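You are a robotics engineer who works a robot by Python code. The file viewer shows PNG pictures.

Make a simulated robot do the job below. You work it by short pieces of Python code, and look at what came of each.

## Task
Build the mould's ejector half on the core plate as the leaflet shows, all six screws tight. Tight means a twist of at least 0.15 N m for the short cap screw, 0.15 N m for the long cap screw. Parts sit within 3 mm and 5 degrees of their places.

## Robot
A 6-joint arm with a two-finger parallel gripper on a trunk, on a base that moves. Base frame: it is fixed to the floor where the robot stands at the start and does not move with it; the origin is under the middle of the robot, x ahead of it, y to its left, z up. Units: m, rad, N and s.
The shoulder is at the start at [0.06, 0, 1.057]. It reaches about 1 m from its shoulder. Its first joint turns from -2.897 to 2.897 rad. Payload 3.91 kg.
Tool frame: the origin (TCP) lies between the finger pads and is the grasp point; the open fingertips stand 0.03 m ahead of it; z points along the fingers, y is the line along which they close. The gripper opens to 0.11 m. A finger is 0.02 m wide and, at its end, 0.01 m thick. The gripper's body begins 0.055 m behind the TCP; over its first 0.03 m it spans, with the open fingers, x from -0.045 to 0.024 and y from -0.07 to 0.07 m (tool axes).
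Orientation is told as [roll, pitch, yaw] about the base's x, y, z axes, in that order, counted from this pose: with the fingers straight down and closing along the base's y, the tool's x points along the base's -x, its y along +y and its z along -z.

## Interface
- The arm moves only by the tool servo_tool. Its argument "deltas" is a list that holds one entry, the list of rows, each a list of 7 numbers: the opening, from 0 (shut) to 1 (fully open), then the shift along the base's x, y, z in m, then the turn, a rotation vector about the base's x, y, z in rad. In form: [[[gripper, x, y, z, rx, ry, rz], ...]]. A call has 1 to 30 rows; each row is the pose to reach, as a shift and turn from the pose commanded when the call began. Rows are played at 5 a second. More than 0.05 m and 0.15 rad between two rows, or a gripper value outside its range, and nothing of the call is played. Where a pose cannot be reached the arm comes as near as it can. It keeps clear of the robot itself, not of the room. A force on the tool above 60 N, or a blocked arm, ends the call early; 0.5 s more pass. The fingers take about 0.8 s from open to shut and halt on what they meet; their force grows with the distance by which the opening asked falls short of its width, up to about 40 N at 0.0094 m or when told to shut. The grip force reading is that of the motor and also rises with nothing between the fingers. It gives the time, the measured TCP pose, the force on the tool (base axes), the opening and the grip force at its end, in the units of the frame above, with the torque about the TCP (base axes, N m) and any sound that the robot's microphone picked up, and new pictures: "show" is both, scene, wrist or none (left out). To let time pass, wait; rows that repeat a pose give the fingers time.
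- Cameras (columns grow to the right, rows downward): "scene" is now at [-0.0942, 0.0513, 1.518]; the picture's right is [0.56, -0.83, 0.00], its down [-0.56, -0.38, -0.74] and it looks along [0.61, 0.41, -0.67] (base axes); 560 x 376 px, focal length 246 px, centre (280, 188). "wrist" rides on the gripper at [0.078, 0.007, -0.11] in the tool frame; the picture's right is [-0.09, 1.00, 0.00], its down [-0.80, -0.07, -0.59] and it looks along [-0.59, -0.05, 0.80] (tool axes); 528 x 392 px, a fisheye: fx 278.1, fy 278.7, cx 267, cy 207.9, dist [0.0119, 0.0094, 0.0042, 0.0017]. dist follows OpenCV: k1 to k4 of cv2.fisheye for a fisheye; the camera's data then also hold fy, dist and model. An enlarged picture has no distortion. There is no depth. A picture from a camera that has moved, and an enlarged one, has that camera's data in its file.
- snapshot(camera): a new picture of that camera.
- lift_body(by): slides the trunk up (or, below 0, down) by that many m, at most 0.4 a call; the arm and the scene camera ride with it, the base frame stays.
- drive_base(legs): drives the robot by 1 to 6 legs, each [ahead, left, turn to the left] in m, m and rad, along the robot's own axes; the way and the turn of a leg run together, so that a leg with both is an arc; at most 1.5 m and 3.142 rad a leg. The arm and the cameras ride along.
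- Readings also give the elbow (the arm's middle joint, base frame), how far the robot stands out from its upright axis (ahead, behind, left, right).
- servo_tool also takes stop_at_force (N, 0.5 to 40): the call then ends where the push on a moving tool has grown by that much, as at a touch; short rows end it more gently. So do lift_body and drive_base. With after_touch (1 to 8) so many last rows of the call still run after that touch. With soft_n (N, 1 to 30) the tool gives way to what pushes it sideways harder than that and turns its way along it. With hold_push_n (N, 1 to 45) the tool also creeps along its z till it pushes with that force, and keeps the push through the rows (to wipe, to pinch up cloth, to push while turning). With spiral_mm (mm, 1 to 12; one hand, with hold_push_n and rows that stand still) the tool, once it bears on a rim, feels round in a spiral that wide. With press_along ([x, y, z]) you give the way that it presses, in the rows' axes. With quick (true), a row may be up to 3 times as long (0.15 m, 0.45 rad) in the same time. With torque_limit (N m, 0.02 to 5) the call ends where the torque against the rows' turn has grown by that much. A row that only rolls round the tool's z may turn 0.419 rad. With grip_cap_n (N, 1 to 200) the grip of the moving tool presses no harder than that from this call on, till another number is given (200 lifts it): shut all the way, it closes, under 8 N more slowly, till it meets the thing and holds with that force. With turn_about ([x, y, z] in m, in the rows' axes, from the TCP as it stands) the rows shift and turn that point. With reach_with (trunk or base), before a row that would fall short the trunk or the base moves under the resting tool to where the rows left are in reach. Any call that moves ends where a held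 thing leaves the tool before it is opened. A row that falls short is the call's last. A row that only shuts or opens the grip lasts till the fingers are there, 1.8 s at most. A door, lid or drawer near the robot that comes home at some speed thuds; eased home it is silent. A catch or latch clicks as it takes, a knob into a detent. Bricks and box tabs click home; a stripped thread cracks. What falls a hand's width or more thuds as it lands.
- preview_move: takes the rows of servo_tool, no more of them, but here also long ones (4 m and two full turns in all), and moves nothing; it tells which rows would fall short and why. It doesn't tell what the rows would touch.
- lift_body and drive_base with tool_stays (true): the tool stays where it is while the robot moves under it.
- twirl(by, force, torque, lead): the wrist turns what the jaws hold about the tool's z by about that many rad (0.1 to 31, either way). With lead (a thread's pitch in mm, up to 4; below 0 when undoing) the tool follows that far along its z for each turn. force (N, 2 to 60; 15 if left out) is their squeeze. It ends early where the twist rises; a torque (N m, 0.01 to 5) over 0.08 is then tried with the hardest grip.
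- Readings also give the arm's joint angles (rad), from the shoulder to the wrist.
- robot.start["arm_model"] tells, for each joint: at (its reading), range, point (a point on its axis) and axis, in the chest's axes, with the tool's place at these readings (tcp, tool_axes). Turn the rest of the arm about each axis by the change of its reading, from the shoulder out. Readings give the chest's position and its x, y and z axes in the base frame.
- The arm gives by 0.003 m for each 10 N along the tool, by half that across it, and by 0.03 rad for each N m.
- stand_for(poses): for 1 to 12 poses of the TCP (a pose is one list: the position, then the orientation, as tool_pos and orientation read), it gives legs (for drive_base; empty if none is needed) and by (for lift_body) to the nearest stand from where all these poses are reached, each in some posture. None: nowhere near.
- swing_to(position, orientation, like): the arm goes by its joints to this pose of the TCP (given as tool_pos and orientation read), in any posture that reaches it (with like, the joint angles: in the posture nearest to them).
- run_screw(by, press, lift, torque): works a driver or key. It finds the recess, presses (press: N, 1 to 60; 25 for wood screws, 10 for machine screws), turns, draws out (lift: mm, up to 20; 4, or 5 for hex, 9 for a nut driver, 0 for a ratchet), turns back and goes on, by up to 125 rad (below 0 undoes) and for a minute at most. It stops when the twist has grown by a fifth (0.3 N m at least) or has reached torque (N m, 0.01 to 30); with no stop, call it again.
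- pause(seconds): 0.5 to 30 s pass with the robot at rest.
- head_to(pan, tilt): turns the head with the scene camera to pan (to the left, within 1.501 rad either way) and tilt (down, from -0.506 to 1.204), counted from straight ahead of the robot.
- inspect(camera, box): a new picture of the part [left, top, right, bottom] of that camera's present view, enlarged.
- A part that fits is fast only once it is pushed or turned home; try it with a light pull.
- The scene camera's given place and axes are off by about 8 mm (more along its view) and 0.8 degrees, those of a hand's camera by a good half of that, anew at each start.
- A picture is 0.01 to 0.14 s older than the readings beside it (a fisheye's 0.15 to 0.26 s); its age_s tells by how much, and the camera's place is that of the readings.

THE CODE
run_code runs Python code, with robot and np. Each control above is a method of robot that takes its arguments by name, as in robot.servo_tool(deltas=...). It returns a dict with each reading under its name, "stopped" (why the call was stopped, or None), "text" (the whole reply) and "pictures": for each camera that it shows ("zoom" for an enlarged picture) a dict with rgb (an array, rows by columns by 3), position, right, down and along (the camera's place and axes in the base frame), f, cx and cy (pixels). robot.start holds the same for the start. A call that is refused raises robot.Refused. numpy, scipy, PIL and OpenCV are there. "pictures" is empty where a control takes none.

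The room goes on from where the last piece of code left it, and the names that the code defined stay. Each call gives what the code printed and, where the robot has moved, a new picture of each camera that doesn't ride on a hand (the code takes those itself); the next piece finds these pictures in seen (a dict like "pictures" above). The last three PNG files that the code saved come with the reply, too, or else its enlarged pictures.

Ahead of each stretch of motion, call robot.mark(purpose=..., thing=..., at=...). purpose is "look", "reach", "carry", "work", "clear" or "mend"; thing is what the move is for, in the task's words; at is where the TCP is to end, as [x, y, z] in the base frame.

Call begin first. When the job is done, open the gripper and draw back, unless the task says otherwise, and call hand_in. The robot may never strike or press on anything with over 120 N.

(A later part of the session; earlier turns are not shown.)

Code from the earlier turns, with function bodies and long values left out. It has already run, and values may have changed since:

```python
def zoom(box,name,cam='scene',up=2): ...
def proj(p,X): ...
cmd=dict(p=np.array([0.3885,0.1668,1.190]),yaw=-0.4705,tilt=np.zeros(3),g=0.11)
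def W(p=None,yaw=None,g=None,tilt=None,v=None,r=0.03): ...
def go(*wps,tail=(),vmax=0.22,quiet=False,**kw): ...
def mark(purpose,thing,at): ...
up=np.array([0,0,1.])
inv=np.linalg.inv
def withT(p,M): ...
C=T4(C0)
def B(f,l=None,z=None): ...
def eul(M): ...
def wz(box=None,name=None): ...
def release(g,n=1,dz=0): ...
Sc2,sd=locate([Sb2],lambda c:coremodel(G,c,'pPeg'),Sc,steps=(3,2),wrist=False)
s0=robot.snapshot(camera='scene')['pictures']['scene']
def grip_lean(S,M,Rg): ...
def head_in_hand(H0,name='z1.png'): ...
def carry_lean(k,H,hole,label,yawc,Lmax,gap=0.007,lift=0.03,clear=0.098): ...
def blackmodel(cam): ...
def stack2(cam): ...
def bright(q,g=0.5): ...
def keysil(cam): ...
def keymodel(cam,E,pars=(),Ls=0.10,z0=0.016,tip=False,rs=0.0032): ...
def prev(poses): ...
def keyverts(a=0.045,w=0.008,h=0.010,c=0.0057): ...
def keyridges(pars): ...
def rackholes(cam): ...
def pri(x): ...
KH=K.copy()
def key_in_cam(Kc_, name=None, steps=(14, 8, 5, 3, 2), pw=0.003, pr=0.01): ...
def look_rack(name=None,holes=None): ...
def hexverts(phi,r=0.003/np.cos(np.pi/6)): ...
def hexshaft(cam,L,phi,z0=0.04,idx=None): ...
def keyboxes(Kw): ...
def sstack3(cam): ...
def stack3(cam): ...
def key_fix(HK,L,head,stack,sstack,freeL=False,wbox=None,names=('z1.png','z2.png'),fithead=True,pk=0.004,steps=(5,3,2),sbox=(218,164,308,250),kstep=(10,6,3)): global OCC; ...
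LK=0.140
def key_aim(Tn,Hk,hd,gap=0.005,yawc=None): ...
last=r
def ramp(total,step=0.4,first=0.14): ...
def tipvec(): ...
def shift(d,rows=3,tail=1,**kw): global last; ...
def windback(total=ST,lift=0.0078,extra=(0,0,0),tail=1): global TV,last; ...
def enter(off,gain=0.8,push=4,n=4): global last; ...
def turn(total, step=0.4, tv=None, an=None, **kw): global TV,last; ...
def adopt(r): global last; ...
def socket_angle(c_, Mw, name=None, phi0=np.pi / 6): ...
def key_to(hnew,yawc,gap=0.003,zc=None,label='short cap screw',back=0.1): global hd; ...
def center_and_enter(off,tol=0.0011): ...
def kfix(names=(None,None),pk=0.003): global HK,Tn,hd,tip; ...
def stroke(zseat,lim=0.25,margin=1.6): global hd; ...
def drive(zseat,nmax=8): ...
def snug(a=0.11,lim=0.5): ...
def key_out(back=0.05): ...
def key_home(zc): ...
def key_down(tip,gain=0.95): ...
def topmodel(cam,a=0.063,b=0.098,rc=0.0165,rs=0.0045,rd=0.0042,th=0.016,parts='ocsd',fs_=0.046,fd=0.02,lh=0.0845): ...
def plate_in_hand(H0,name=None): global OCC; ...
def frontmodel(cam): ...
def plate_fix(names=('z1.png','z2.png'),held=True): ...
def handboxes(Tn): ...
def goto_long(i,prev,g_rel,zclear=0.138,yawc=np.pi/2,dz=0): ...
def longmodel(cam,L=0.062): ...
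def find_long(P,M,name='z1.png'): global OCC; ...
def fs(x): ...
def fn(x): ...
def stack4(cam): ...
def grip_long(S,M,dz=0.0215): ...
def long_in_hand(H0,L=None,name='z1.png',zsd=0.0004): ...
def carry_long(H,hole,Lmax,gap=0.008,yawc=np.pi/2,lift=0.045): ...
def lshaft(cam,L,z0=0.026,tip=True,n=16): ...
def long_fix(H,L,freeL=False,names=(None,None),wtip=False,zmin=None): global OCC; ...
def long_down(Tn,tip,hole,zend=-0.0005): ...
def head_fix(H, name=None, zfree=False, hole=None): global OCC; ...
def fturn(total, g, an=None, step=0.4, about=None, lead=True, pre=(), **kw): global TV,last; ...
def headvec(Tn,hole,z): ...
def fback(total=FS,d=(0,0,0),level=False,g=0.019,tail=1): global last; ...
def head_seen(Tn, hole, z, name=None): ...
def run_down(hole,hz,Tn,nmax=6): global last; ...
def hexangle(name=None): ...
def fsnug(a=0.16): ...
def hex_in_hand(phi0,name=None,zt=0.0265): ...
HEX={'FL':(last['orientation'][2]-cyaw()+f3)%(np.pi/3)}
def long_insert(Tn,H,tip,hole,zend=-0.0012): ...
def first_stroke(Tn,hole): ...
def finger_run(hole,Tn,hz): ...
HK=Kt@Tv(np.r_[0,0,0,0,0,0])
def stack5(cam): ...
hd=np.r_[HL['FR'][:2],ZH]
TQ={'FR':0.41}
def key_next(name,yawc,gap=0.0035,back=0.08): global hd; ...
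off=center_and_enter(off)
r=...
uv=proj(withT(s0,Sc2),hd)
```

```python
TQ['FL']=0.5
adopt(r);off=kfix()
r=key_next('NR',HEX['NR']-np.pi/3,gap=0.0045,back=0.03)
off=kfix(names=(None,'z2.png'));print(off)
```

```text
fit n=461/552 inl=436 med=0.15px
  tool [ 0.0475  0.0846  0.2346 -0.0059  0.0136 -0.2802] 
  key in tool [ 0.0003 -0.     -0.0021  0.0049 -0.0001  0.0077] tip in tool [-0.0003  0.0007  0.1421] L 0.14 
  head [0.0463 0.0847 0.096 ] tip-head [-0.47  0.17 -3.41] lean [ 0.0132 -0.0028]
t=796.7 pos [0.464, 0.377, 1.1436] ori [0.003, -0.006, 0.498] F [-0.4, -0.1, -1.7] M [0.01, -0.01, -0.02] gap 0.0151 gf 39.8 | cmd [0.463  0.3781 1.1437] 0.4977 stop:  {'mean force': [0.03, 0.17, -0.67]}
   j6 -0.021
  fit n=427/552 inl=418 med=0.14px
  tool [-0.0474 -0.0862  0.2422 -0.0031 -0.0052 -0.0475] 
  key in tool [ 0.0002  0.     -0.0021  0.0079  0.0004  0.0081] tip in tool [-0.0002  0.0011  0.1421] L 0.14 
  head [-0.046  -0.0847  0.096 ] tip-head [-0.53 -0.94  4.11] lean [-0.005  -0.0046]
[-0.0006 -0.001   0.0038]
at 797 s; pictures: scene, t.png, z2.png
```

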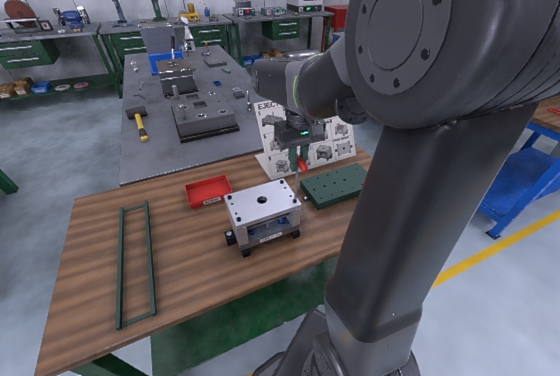

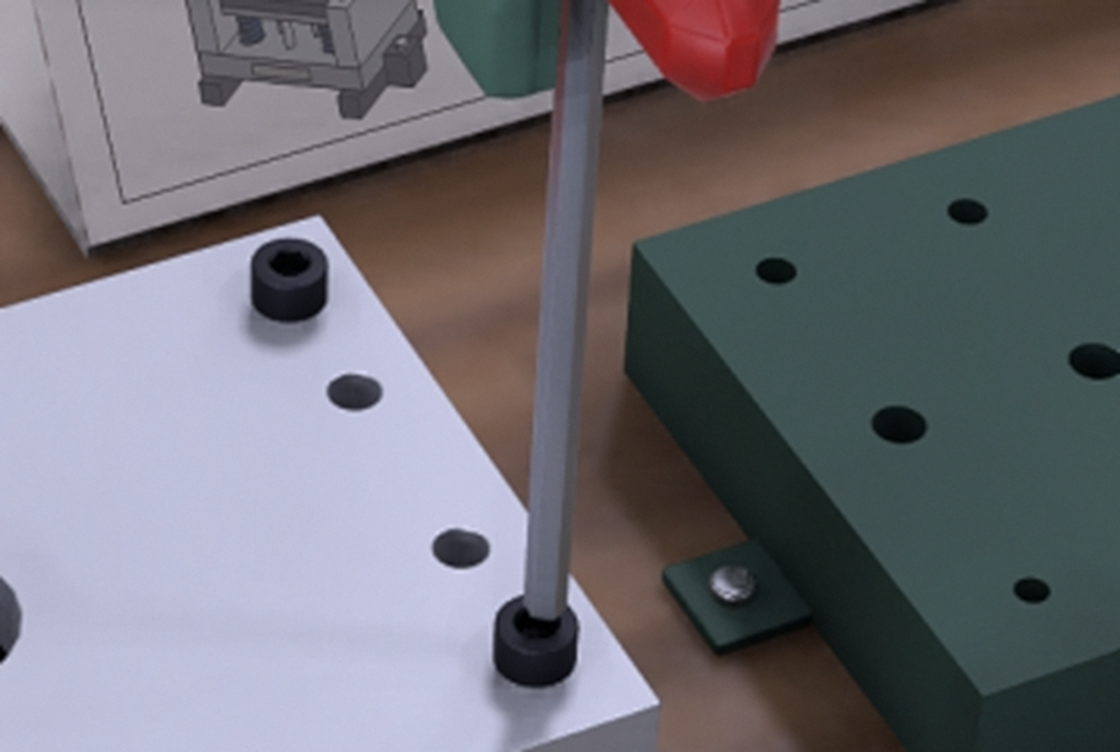

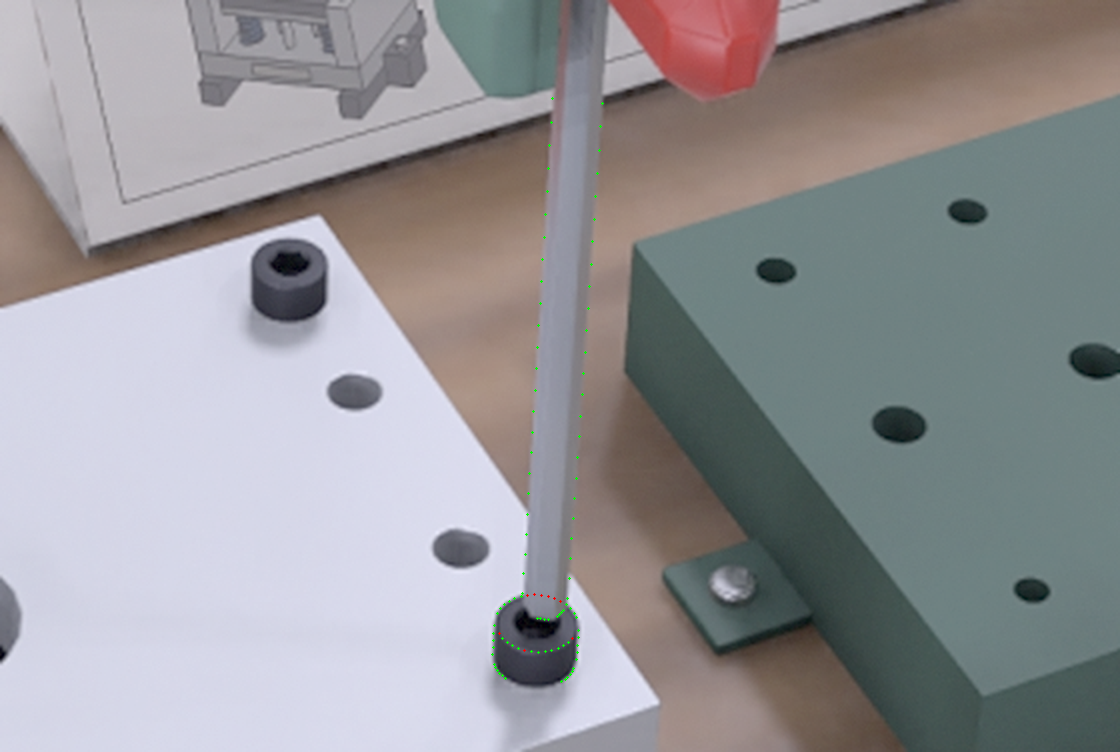

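```python
mark('work','long cap screw',cmd['p']-0.008*up)
off=center_and_enter(off);print(off)
if off[2]<-0.0024:
    r=turn(0.3,an=np.r_[np.arange(1,7)*0.3/6,0.3],hold_push_n=6,torque_limit=0.55);print(r['moment'],r['contact_force'])
uv=proj(withT(s0,Sc2),hd);St=zoom([uv[0]-8,uv[1]-9,uv[0]+8,uv[1]+7],'t.png')
```

```text
t=797.8 pos [0.4621, 0.3782, 1.1418] ori [0.003, -0.006, 0.498] F [0.2, 0.6, -0.4] M [0.0, 0.02, 0.0] gap 0.0151 gf 40.0 | cmd [0.463  0.3791 1.1437] 0.4977 stop:  {'mean force': [0.03, 0.05, -0.67]}
  fit n=422/552 inl=411 med=0.14px
  tool [-0.0472 -0.0844  0.242  -0.0004 -0.0055 -0.0465] 
  key in tool [ 0.0002  0.     -0.002   0.0051  0.0044  0.0074] tip in tool [0.0004 0.0007 0.1421] L 0.14 
  head [-0.0459 -0.0846  0.0963] tip-head [-0.86  0.84  3.72] lean [-0.0012 -0.0047]
t=798.7 pos [0.4638, 0.3796, 1.1443] ori [0.003, -0.006, 0.498] F [0.5, -0.4, -0.6] M [0.0, 0.01, 0.06] gap 0.0151 gf 40.1 | cmd [0.464  0.3789 1.1437] 0.4977 stop:  {'mean force': [-0.12, -0.04, -0.8]}
  fit n=422/552 inl=411 med=0.15px
  tool [-0.0462 -0.0844  0.2422 -0.0016 -0.0046 -0.0468] 
  key in tool [ 0.0002  0.     -0.0018  0.0057  0.0025  0.0076] tip in tool [0.0002 0.0008 0.1418] L 0.14 
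  head [-0.046  -0.0846  0.0959] tip-head [0.26 0.81 4.41] lean [-0.0022 -0.0039]
t=800.1 pos [0.4629, 0.3792, 1.1401] ori [0.001, -0.007, 0.499] F [-0.4, 0.5, 3.8] M [0.08, -0.03, 0.01] gap 0.0151 gf 40.0 | cmd [0.4641 0.3784 1.1401] 0.4977 stop:  {'mean force': [0.11, 0.57, 2.04]}
  fit n=425/552 inl=414 med=0.14px
  tool [-0.0459 -0.0853  0.2398 -0.0007 -0.0072 -0.0471] 
  key in tool [ 0.0002 -0.     -0.0019  0.0059  0.0023  0.0073] tip in tool [0.0002 0.0008 0.1419] L 0.14 
  head [-0.046  -0.0846  0.0961] tip-head [ 1.   -0.02  1.82] lean [-0.0051 -0.0049]
[ 0.001  -0.      0.0018]
at 800 s; pictures: scene, t.png
```

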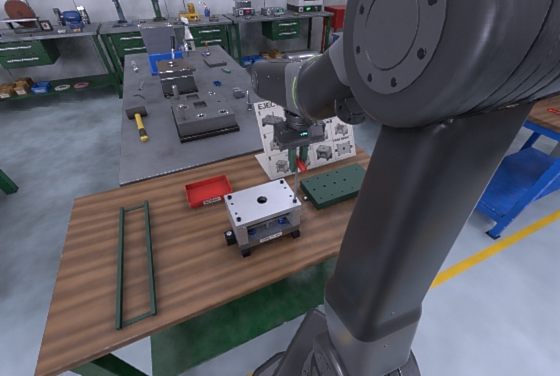

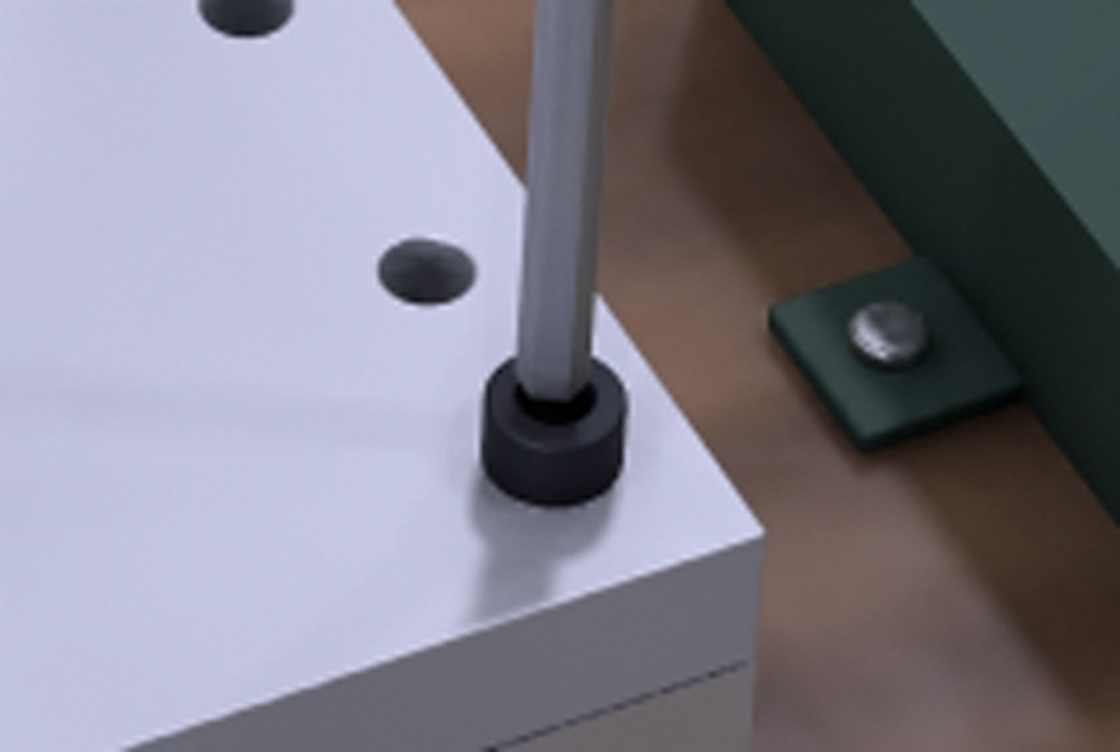

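```python
v=hd-Sc2[:3,3];el=np.arctan2(-v[2],np.linalg.norm(v[:2]));v=v[:2]/np.linalg.norm(v[:2]);print(v,el)
mark('mend','long cap screw',cmd['p']-0.004*up)
shift(C[:3,:3]@np.r_[-0.0016*v,0.002],rows=2,tail=2)
off=kfix();print(off)
uv=proj(withT(s0,Sc2),hd);St=zoom([uv[0]-8,uv[1]-9,uv[0]+8,uv[1]+7],'z1.png')
```

```text
[ 0.8739 -0.4861] 0.7966057628038411
t=801.0 pos [0.4619, 0.3775, 1.1396] ori [0.001, -0.005, 0.5] F [0.0, -0.6, -0.5] M [-0.02, -0.01, 0.0] gap 0.0151 gf 40.1 | cmd [0.4625 0.3783 1.1421] 0.4977 stop:  {'mean force': [0.34, -0.2, -0.38]}
  fit n=425/552 inl=414 med=0.15px
  tool [-0.0475 -0.0851  0.2391 -0.0018 -0.0046 -0.0468] 
  key in tool [ 0.0002 -0.     -0.0018  0.0054  0.0011  0.0069] tip in tool [-0.      0.0007  0.1418] L 0.14 
  head [-0.046  -0.0847  0.096 ] tip-head [-0.82  0.03  1.19] lean [-0.0036 -0.0035]
[-0.0008  0.      0.0012]
at 801 s; pictures: scene, t.png, z1.png
```

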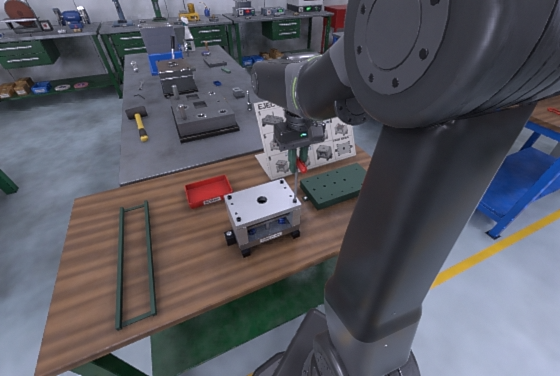

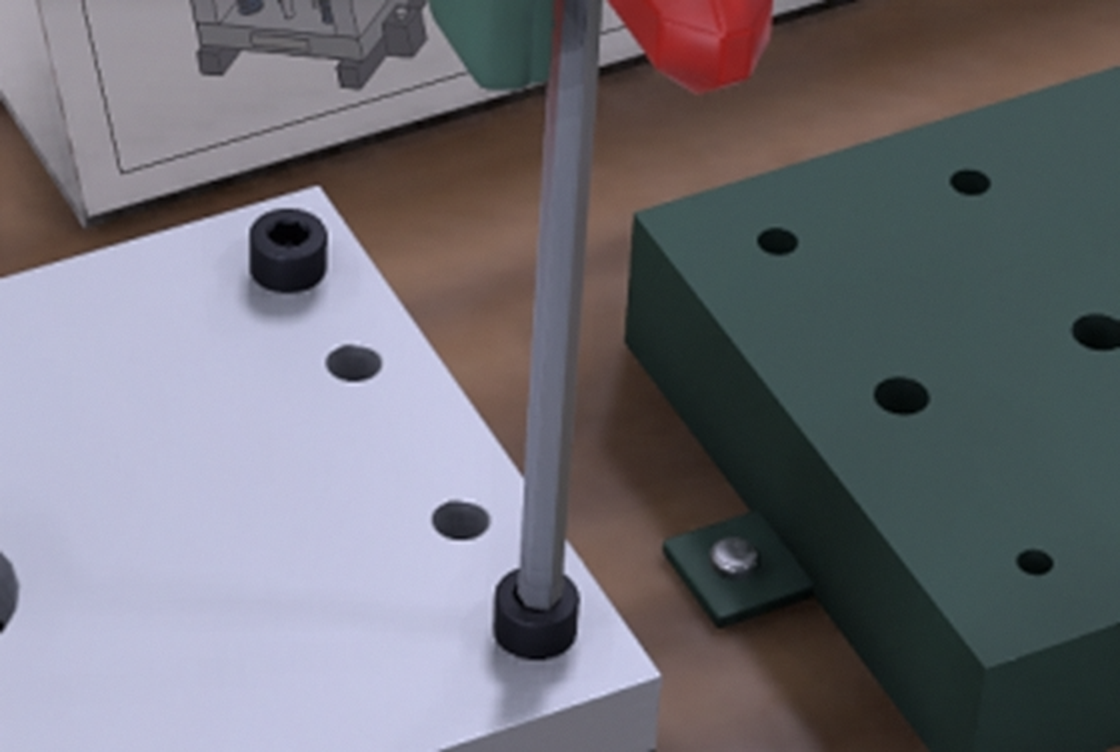

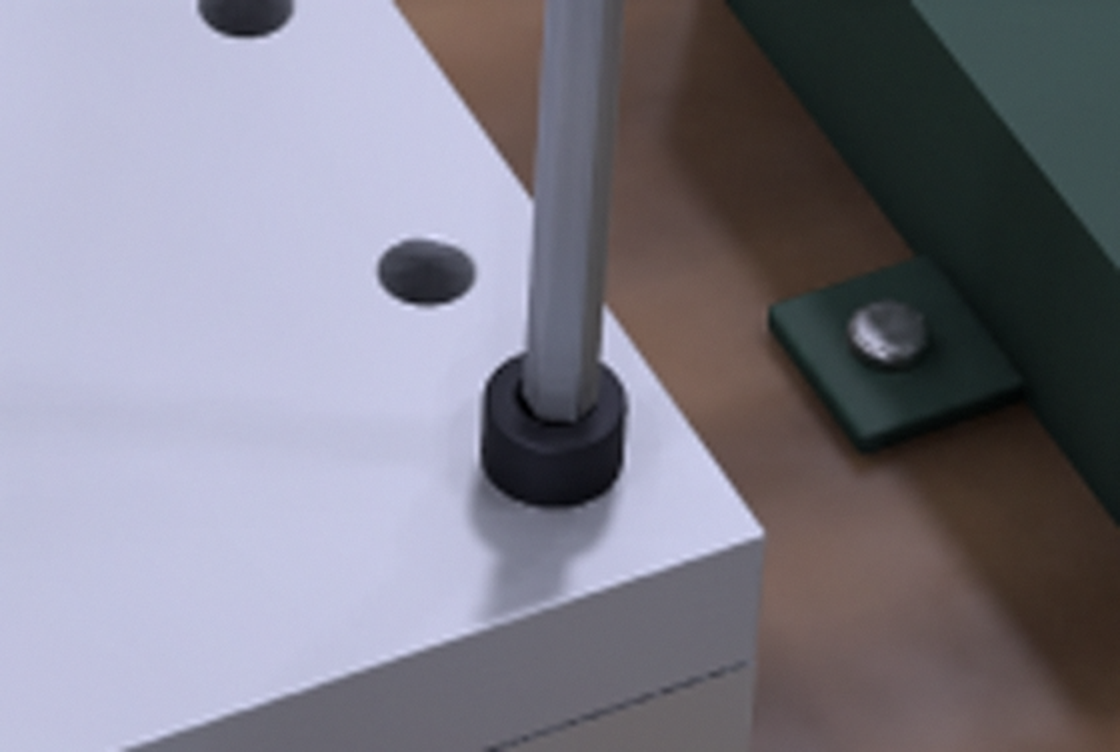

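```python
mark('work','long cap screw',cmd['p']-0.006*up)
enter(np.array([-0.0007,-0.0003,0]),gain=0.7,n=5);off=kfix();print(off)
if off[2]<-0.0024:
    r=turn(0.3,an=np.r_[np.arange(1,7)*0.3/6,0.3],hold_push_n=6,torque_limit=0.55);print(r['moment'],r['contact_force'])
uv=proj(withT(s0,Sc2),hd);St=zoom([uv[0]-8,uv[1]-9,uv[0]+8,uv[1]+7],'t.png')
```

```text
t=802.5 pos [0.4621, 0.3787, 1.1348] ori [0.0, -0.003, 0.5] F [-0.7, 1.1, 3.6] M [0.05, 0.0, -0.01] gap 0.0151 gf 39.9 | cmd [0.4628 0.3787 1.1348] 0.4977 stop:  {'mean force': [0.1, 0.14, 1.28]}
  fit n=423/552 inl=408 med=0.14px
  tool [-0.0471 -0.0846  0.2348 -0.0019 -0.0026 -0.0468] 
  key in tool [ 0.0002  0.     -0.0018  0.0048  0.0032  0.0063] tip in tool [0.0003 0.0007 0.1419] L 0.14 
  head [-0.046  -0.0847  0.096 ] tip-head [-0.97  0.48 -3.01] lean [ 0.0005 -0.0028]
[-0.001   0.0004 -0.0031]
t=804.9 pos [0.4623, 0.3781, 1.135] ori [-0.001, -0.002, 0.216] F [-0.6, -1.9, 5.6] M [0.05, 0.04, 0.51] gap 0.0151 gf 40.1 | cmd [0.4625 0.3788 1.135 ] 0.1977 stop:  {}
   j6 0.269 turned 0.3 
[0.05, 0.04, 0.51] [-0.6, -1.9, 5.6]
at 805 s; pictures: scene, t.png
```

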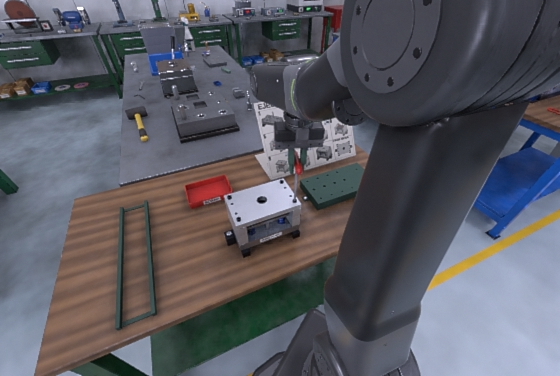

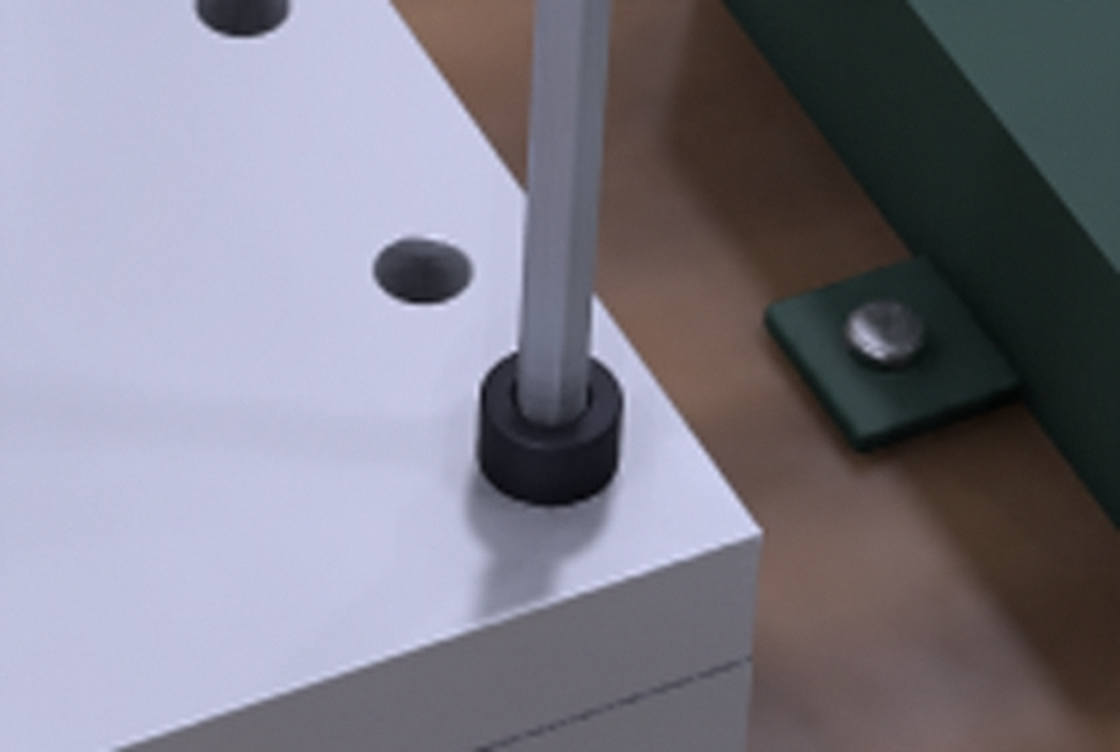

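```python
TQ['NR']=0.51
off=kfix()
r=key_home(0.256)
M,Tn=look_rack('z1.png');Kt=key_in_cam(HK,None,pw=0.0005,pr=0.004)
print('tip in tool',(HK@[0,0,-LK,1])[:3],(Kt@[0,0,-LK,1])[:3]);tip=(Tn@HK@[0,0,-LK,1])[:3];print('tip-hole',(tip-[KH[0,3],KH[1,3],-0.016])*1e3,(Tn@HK)[:2,2])
w0=wz(None,'z2.png')
```

```text
fit n=428/552 inl=416 med=0.15px
  tool [-0.0468 -0.0842  0.2348 -0.0044 -0.0018 -0.3199] 
  key in tool [ 0.0002 -0.     -0.0021  0.0043  0.0027  0.0084] tip in tool [0.0002 0.0006 0.1421] L 0.14 
  head [-0.046  -0.0847  0.096 ] tip-head [-0.77  0.44 -3.21] lean [ 0.0009 -0.0001]
t=809.6 pos [0.7779, 0.1489, 1.0327] ori [-0.006, -0.004, 0.541] F [0.5, 0.4, -1.3] M [0.0, -0.01, -0.01] gap 0.0151 gf 40.3 | cmd [0.7784 0.1489 1.0351] 0.5444 stop:  {'mean force': [-0.11, 0.05, -0.39]}
  fit n=135/240 inl=118 med=0.20px
  tool in core [ 0.1056 -0.4447  0.1307 -0.0061 -0.0043 -0.0016] sd [0.0002 0.0003 0.0002 0.0013 0.0006 0.0006]
  fit n=54/108 inl=51 med=0.21px
tip in tool [-0.      0.0007  0.1418] [0.0001 0.0001 0.1416]
tip-hole [ 0.9351 -0.13    4.8307] [-0.0031  0.0007]
at 810 s; pictures: scene, t.png, z1.png, z2.png
```

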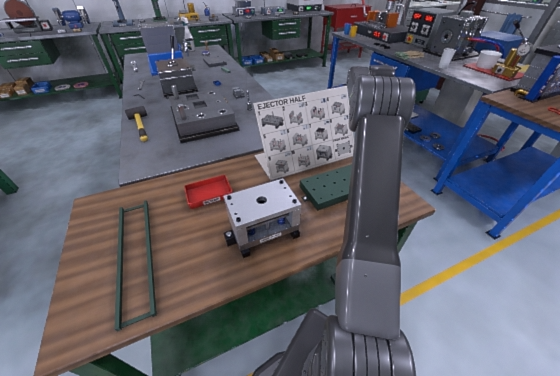

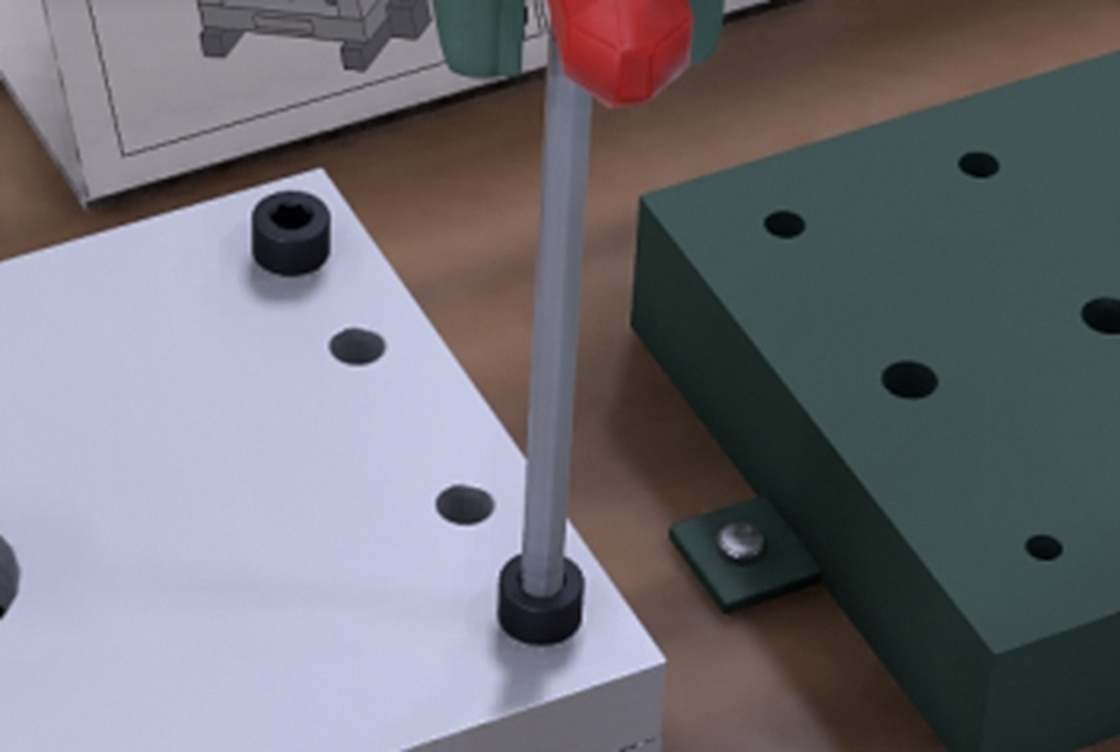

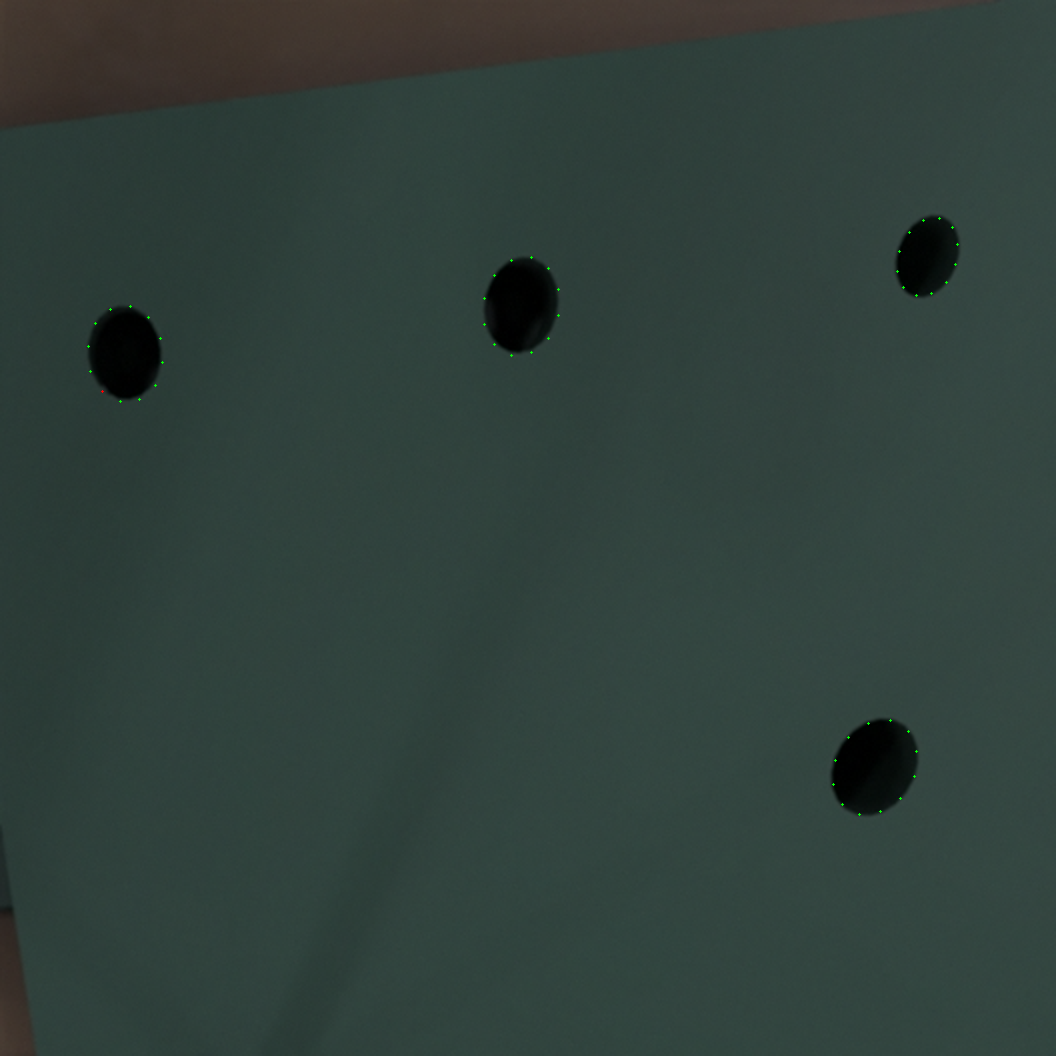

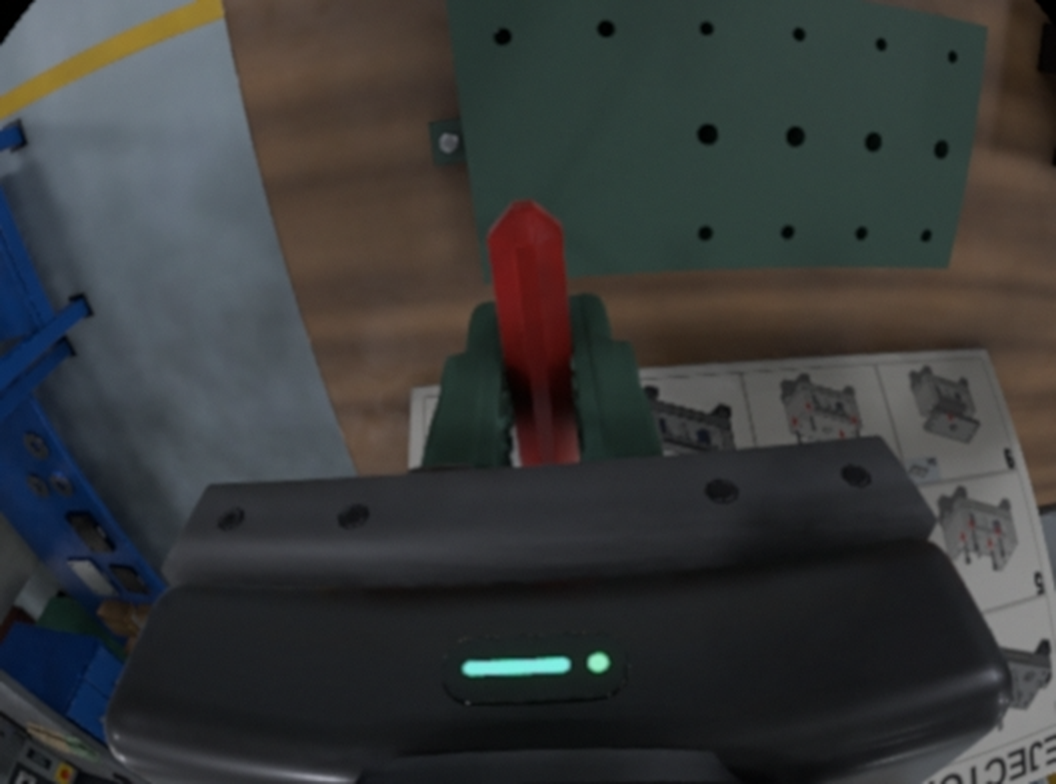

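```python
tip=(Tn@(0.5*(HK+Kt))@[0,0,-LK,1])[:3]
r=key_down(tip)
M,Tn=look_rack();tip=(Tn@HK@[0,0,-LK,1])[:3];print('tip-hole',(tip-[KH[0,3],KH[1,3],-0.016])*1e3,(Tn@HK)[:2,2],'handle',(Tn@HK)[:3,3],KH[:3,3])
```

```text
t=812.4 pos [0.7774, 0.1485, 0.9986] ori [0.001, -0.005, 0.542] F [1.2, -0.8, 0.0] M [-0.07, -0.14, 0.0] gap 0.0151 gf 39.5 | cmd [0.7775 0.1488 1.0006] 0.5444 stop:  {}
  fit n=137/240 inl=118 med=0.14px
  tool in core [ 0.1043 -0.4444  0.099   0.0018 -0.0034 -0.0015] sd [0.0002 0.0003 0.0002 0.0012 0.0006 0.0005]
tip-hole [ -0.4769   1.2399 -26.8108] [-0.0023 -0.0072] handle [ 0.1045 -0.4444  0.0972] [ 0.1053 -0.4446  0.0941]
at 812 s; pictures: scene, 1296_zoom.png, 1297_zoom.png
```

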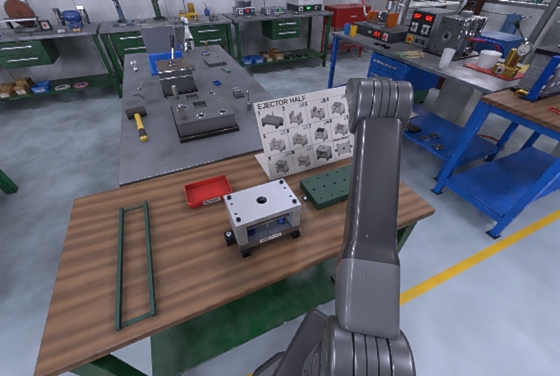

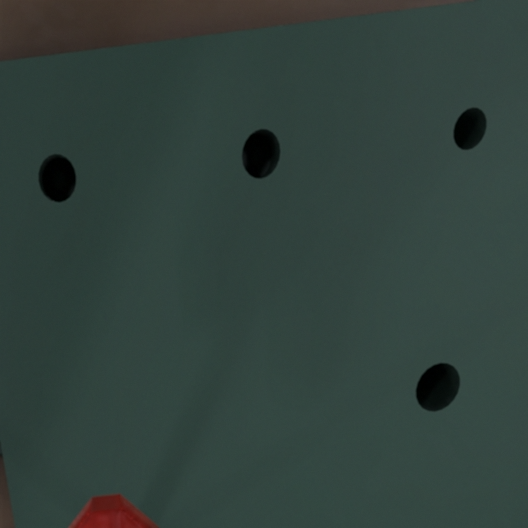

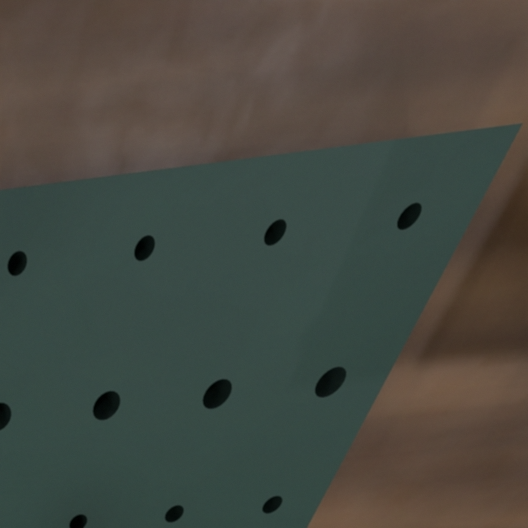

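```python
go(W(cmd['p']-0.0027*up,v=0.01),vmax=0.0245,stop_at_force=4,quiet=True)
c0=cmd['p'].copy();pe=B(0.055,-0.435,0.25)
mark('clear','hex key',pe);release(0.030)
go(W(c0+0.07*up,r=0.02),W(pe,g=0.11),tail=(None,))
M,Tn=look_rack();Kt=key_in_cam(inv(Tn)@KH,'z1.png');print('key in core',eul(Tn@Kt))
Sm=zoom([218,170,308,256],'z2.png');w0=wz(None,'z3.png')
```

```text
t=815.8 pos [0.7294, 0.1311, 1.1495] ori [0.0, -0.008, 0.544] F [-0.4, -0.5, 0.4] M [-0.02, 0.01, 0.05] gap 0.11 gf 0.1 | cmd [0.73   0.1311 1.1507] 0.5444 stop:  {}
  fit n=120/240 inl=106 med=0.31px
  tool in core [ 0.0557 -0.4342  0.2468 -0.0018 -0.0077 -0.0005] sd [0.0004 0.0005 0.0004 0.0015 0.001  0.0006]
  fit n=106/108 inl=102 med=0.20px
key in core [ 0.1053 -0.4437  0.0949  0.0033 -0.0023  0.0046]
at 816 s; pictures: scene, z1.png, z2.png, z3.png
```

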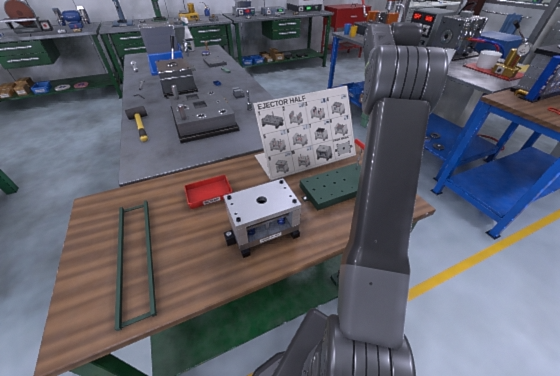

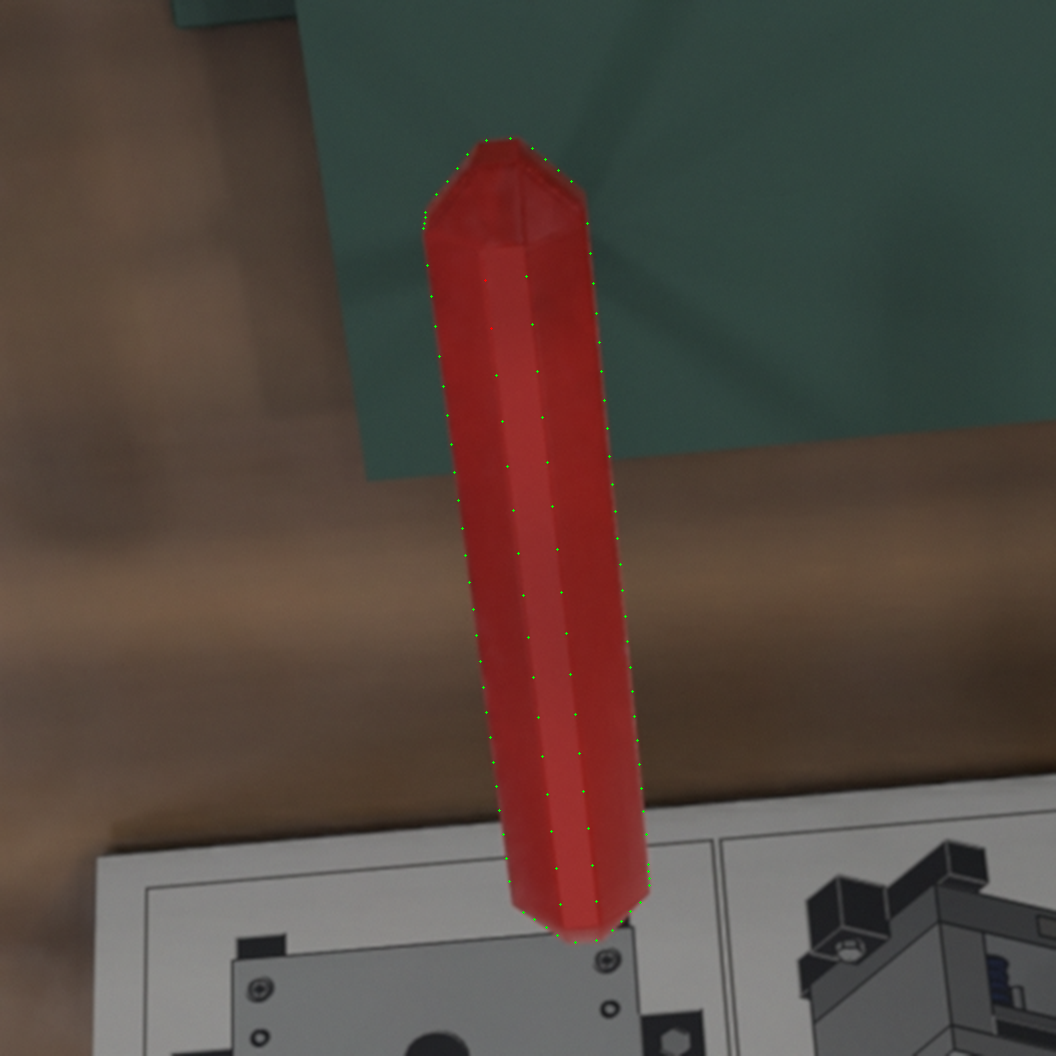

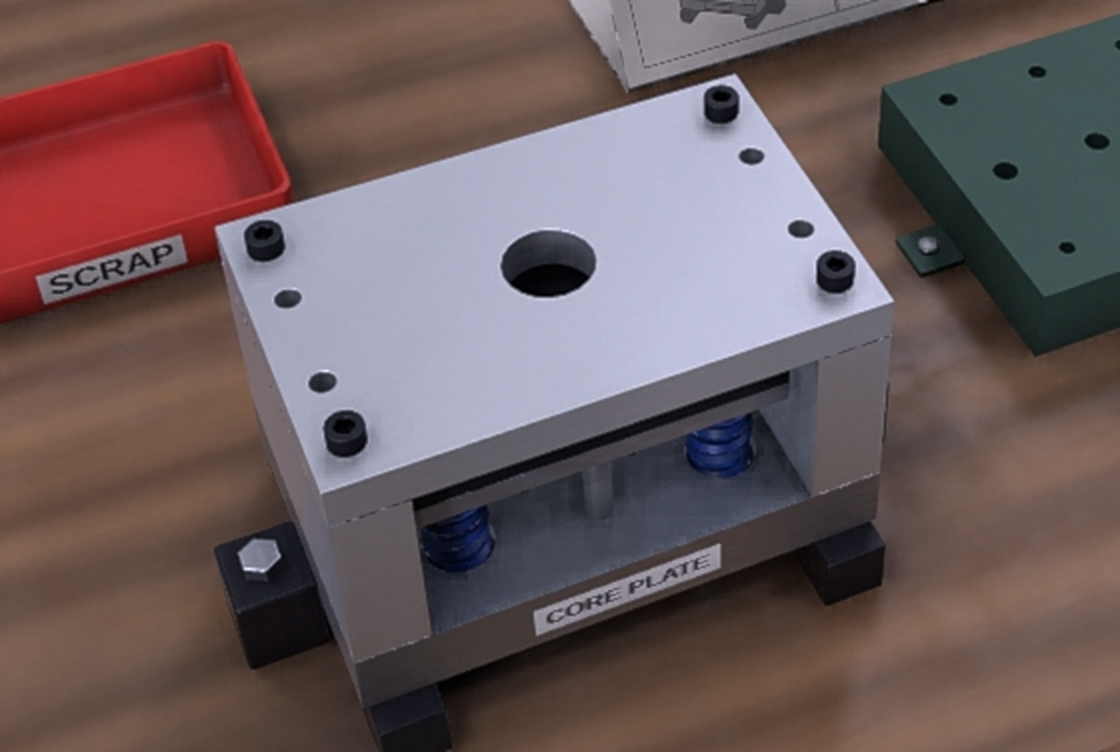

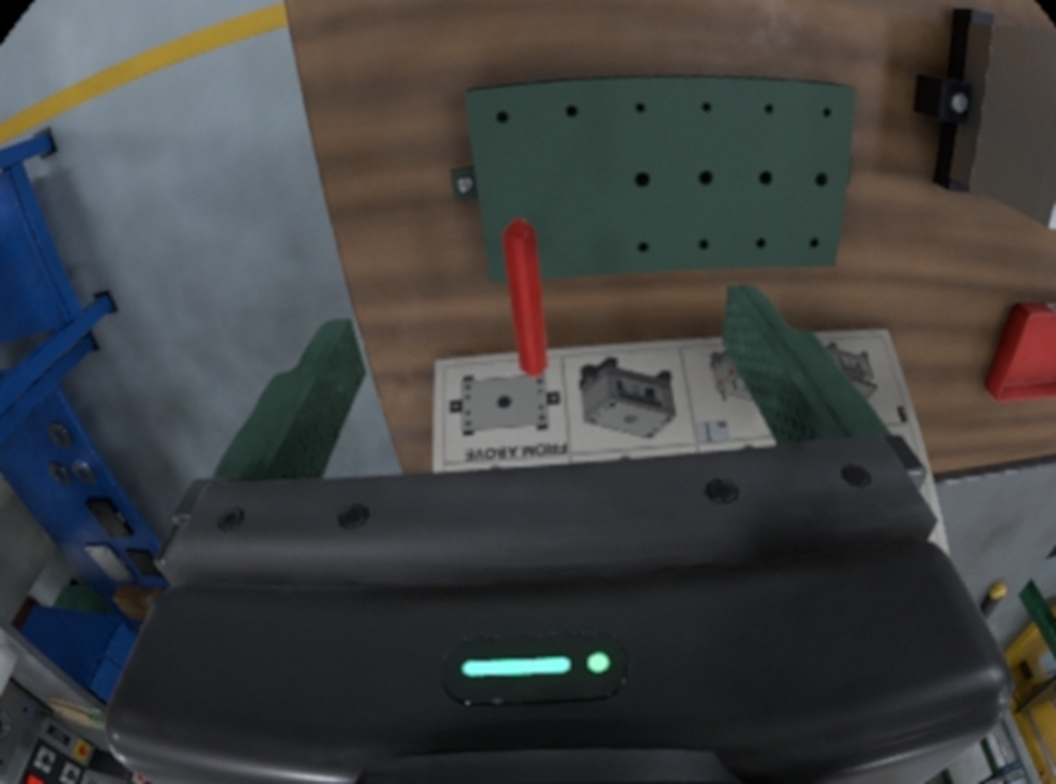

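```python
zoom([306,136,356,172],'z1.png');zoom([236,208,304,250],'z2.png');print(TQ,last['finger_gap'],last['contact_force'])
```

```text
{'FR': 0.41, 'NL': 0.44, 'FL': 0.5, 'NR': 0.51} 0.11 [-0.4, -0.5, 0.4]
at 816 s; pictures: z1.png, z2.png
```

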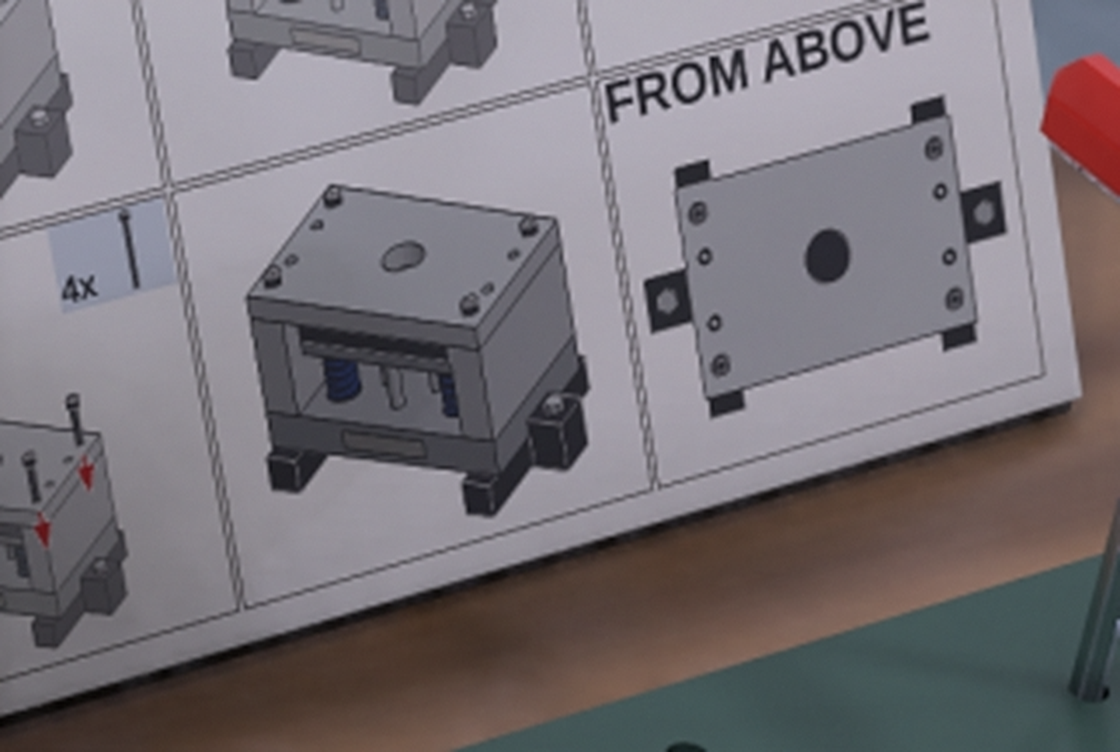

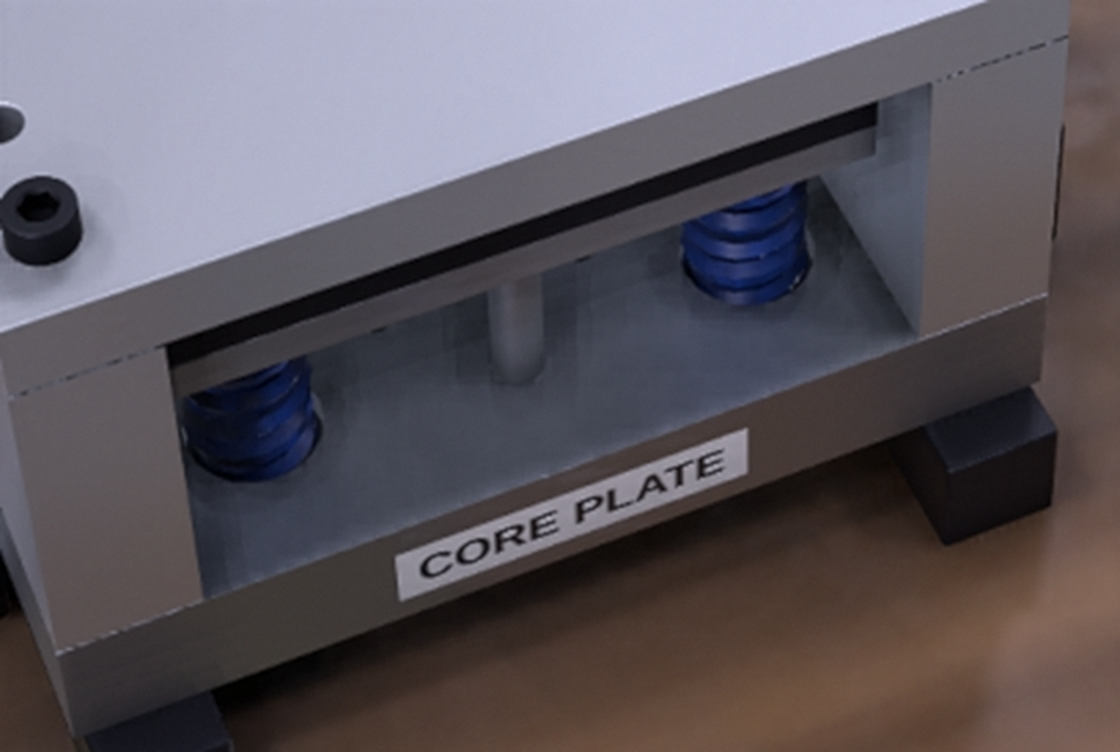

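Request:
hand_in()

```text
Handed in.
```

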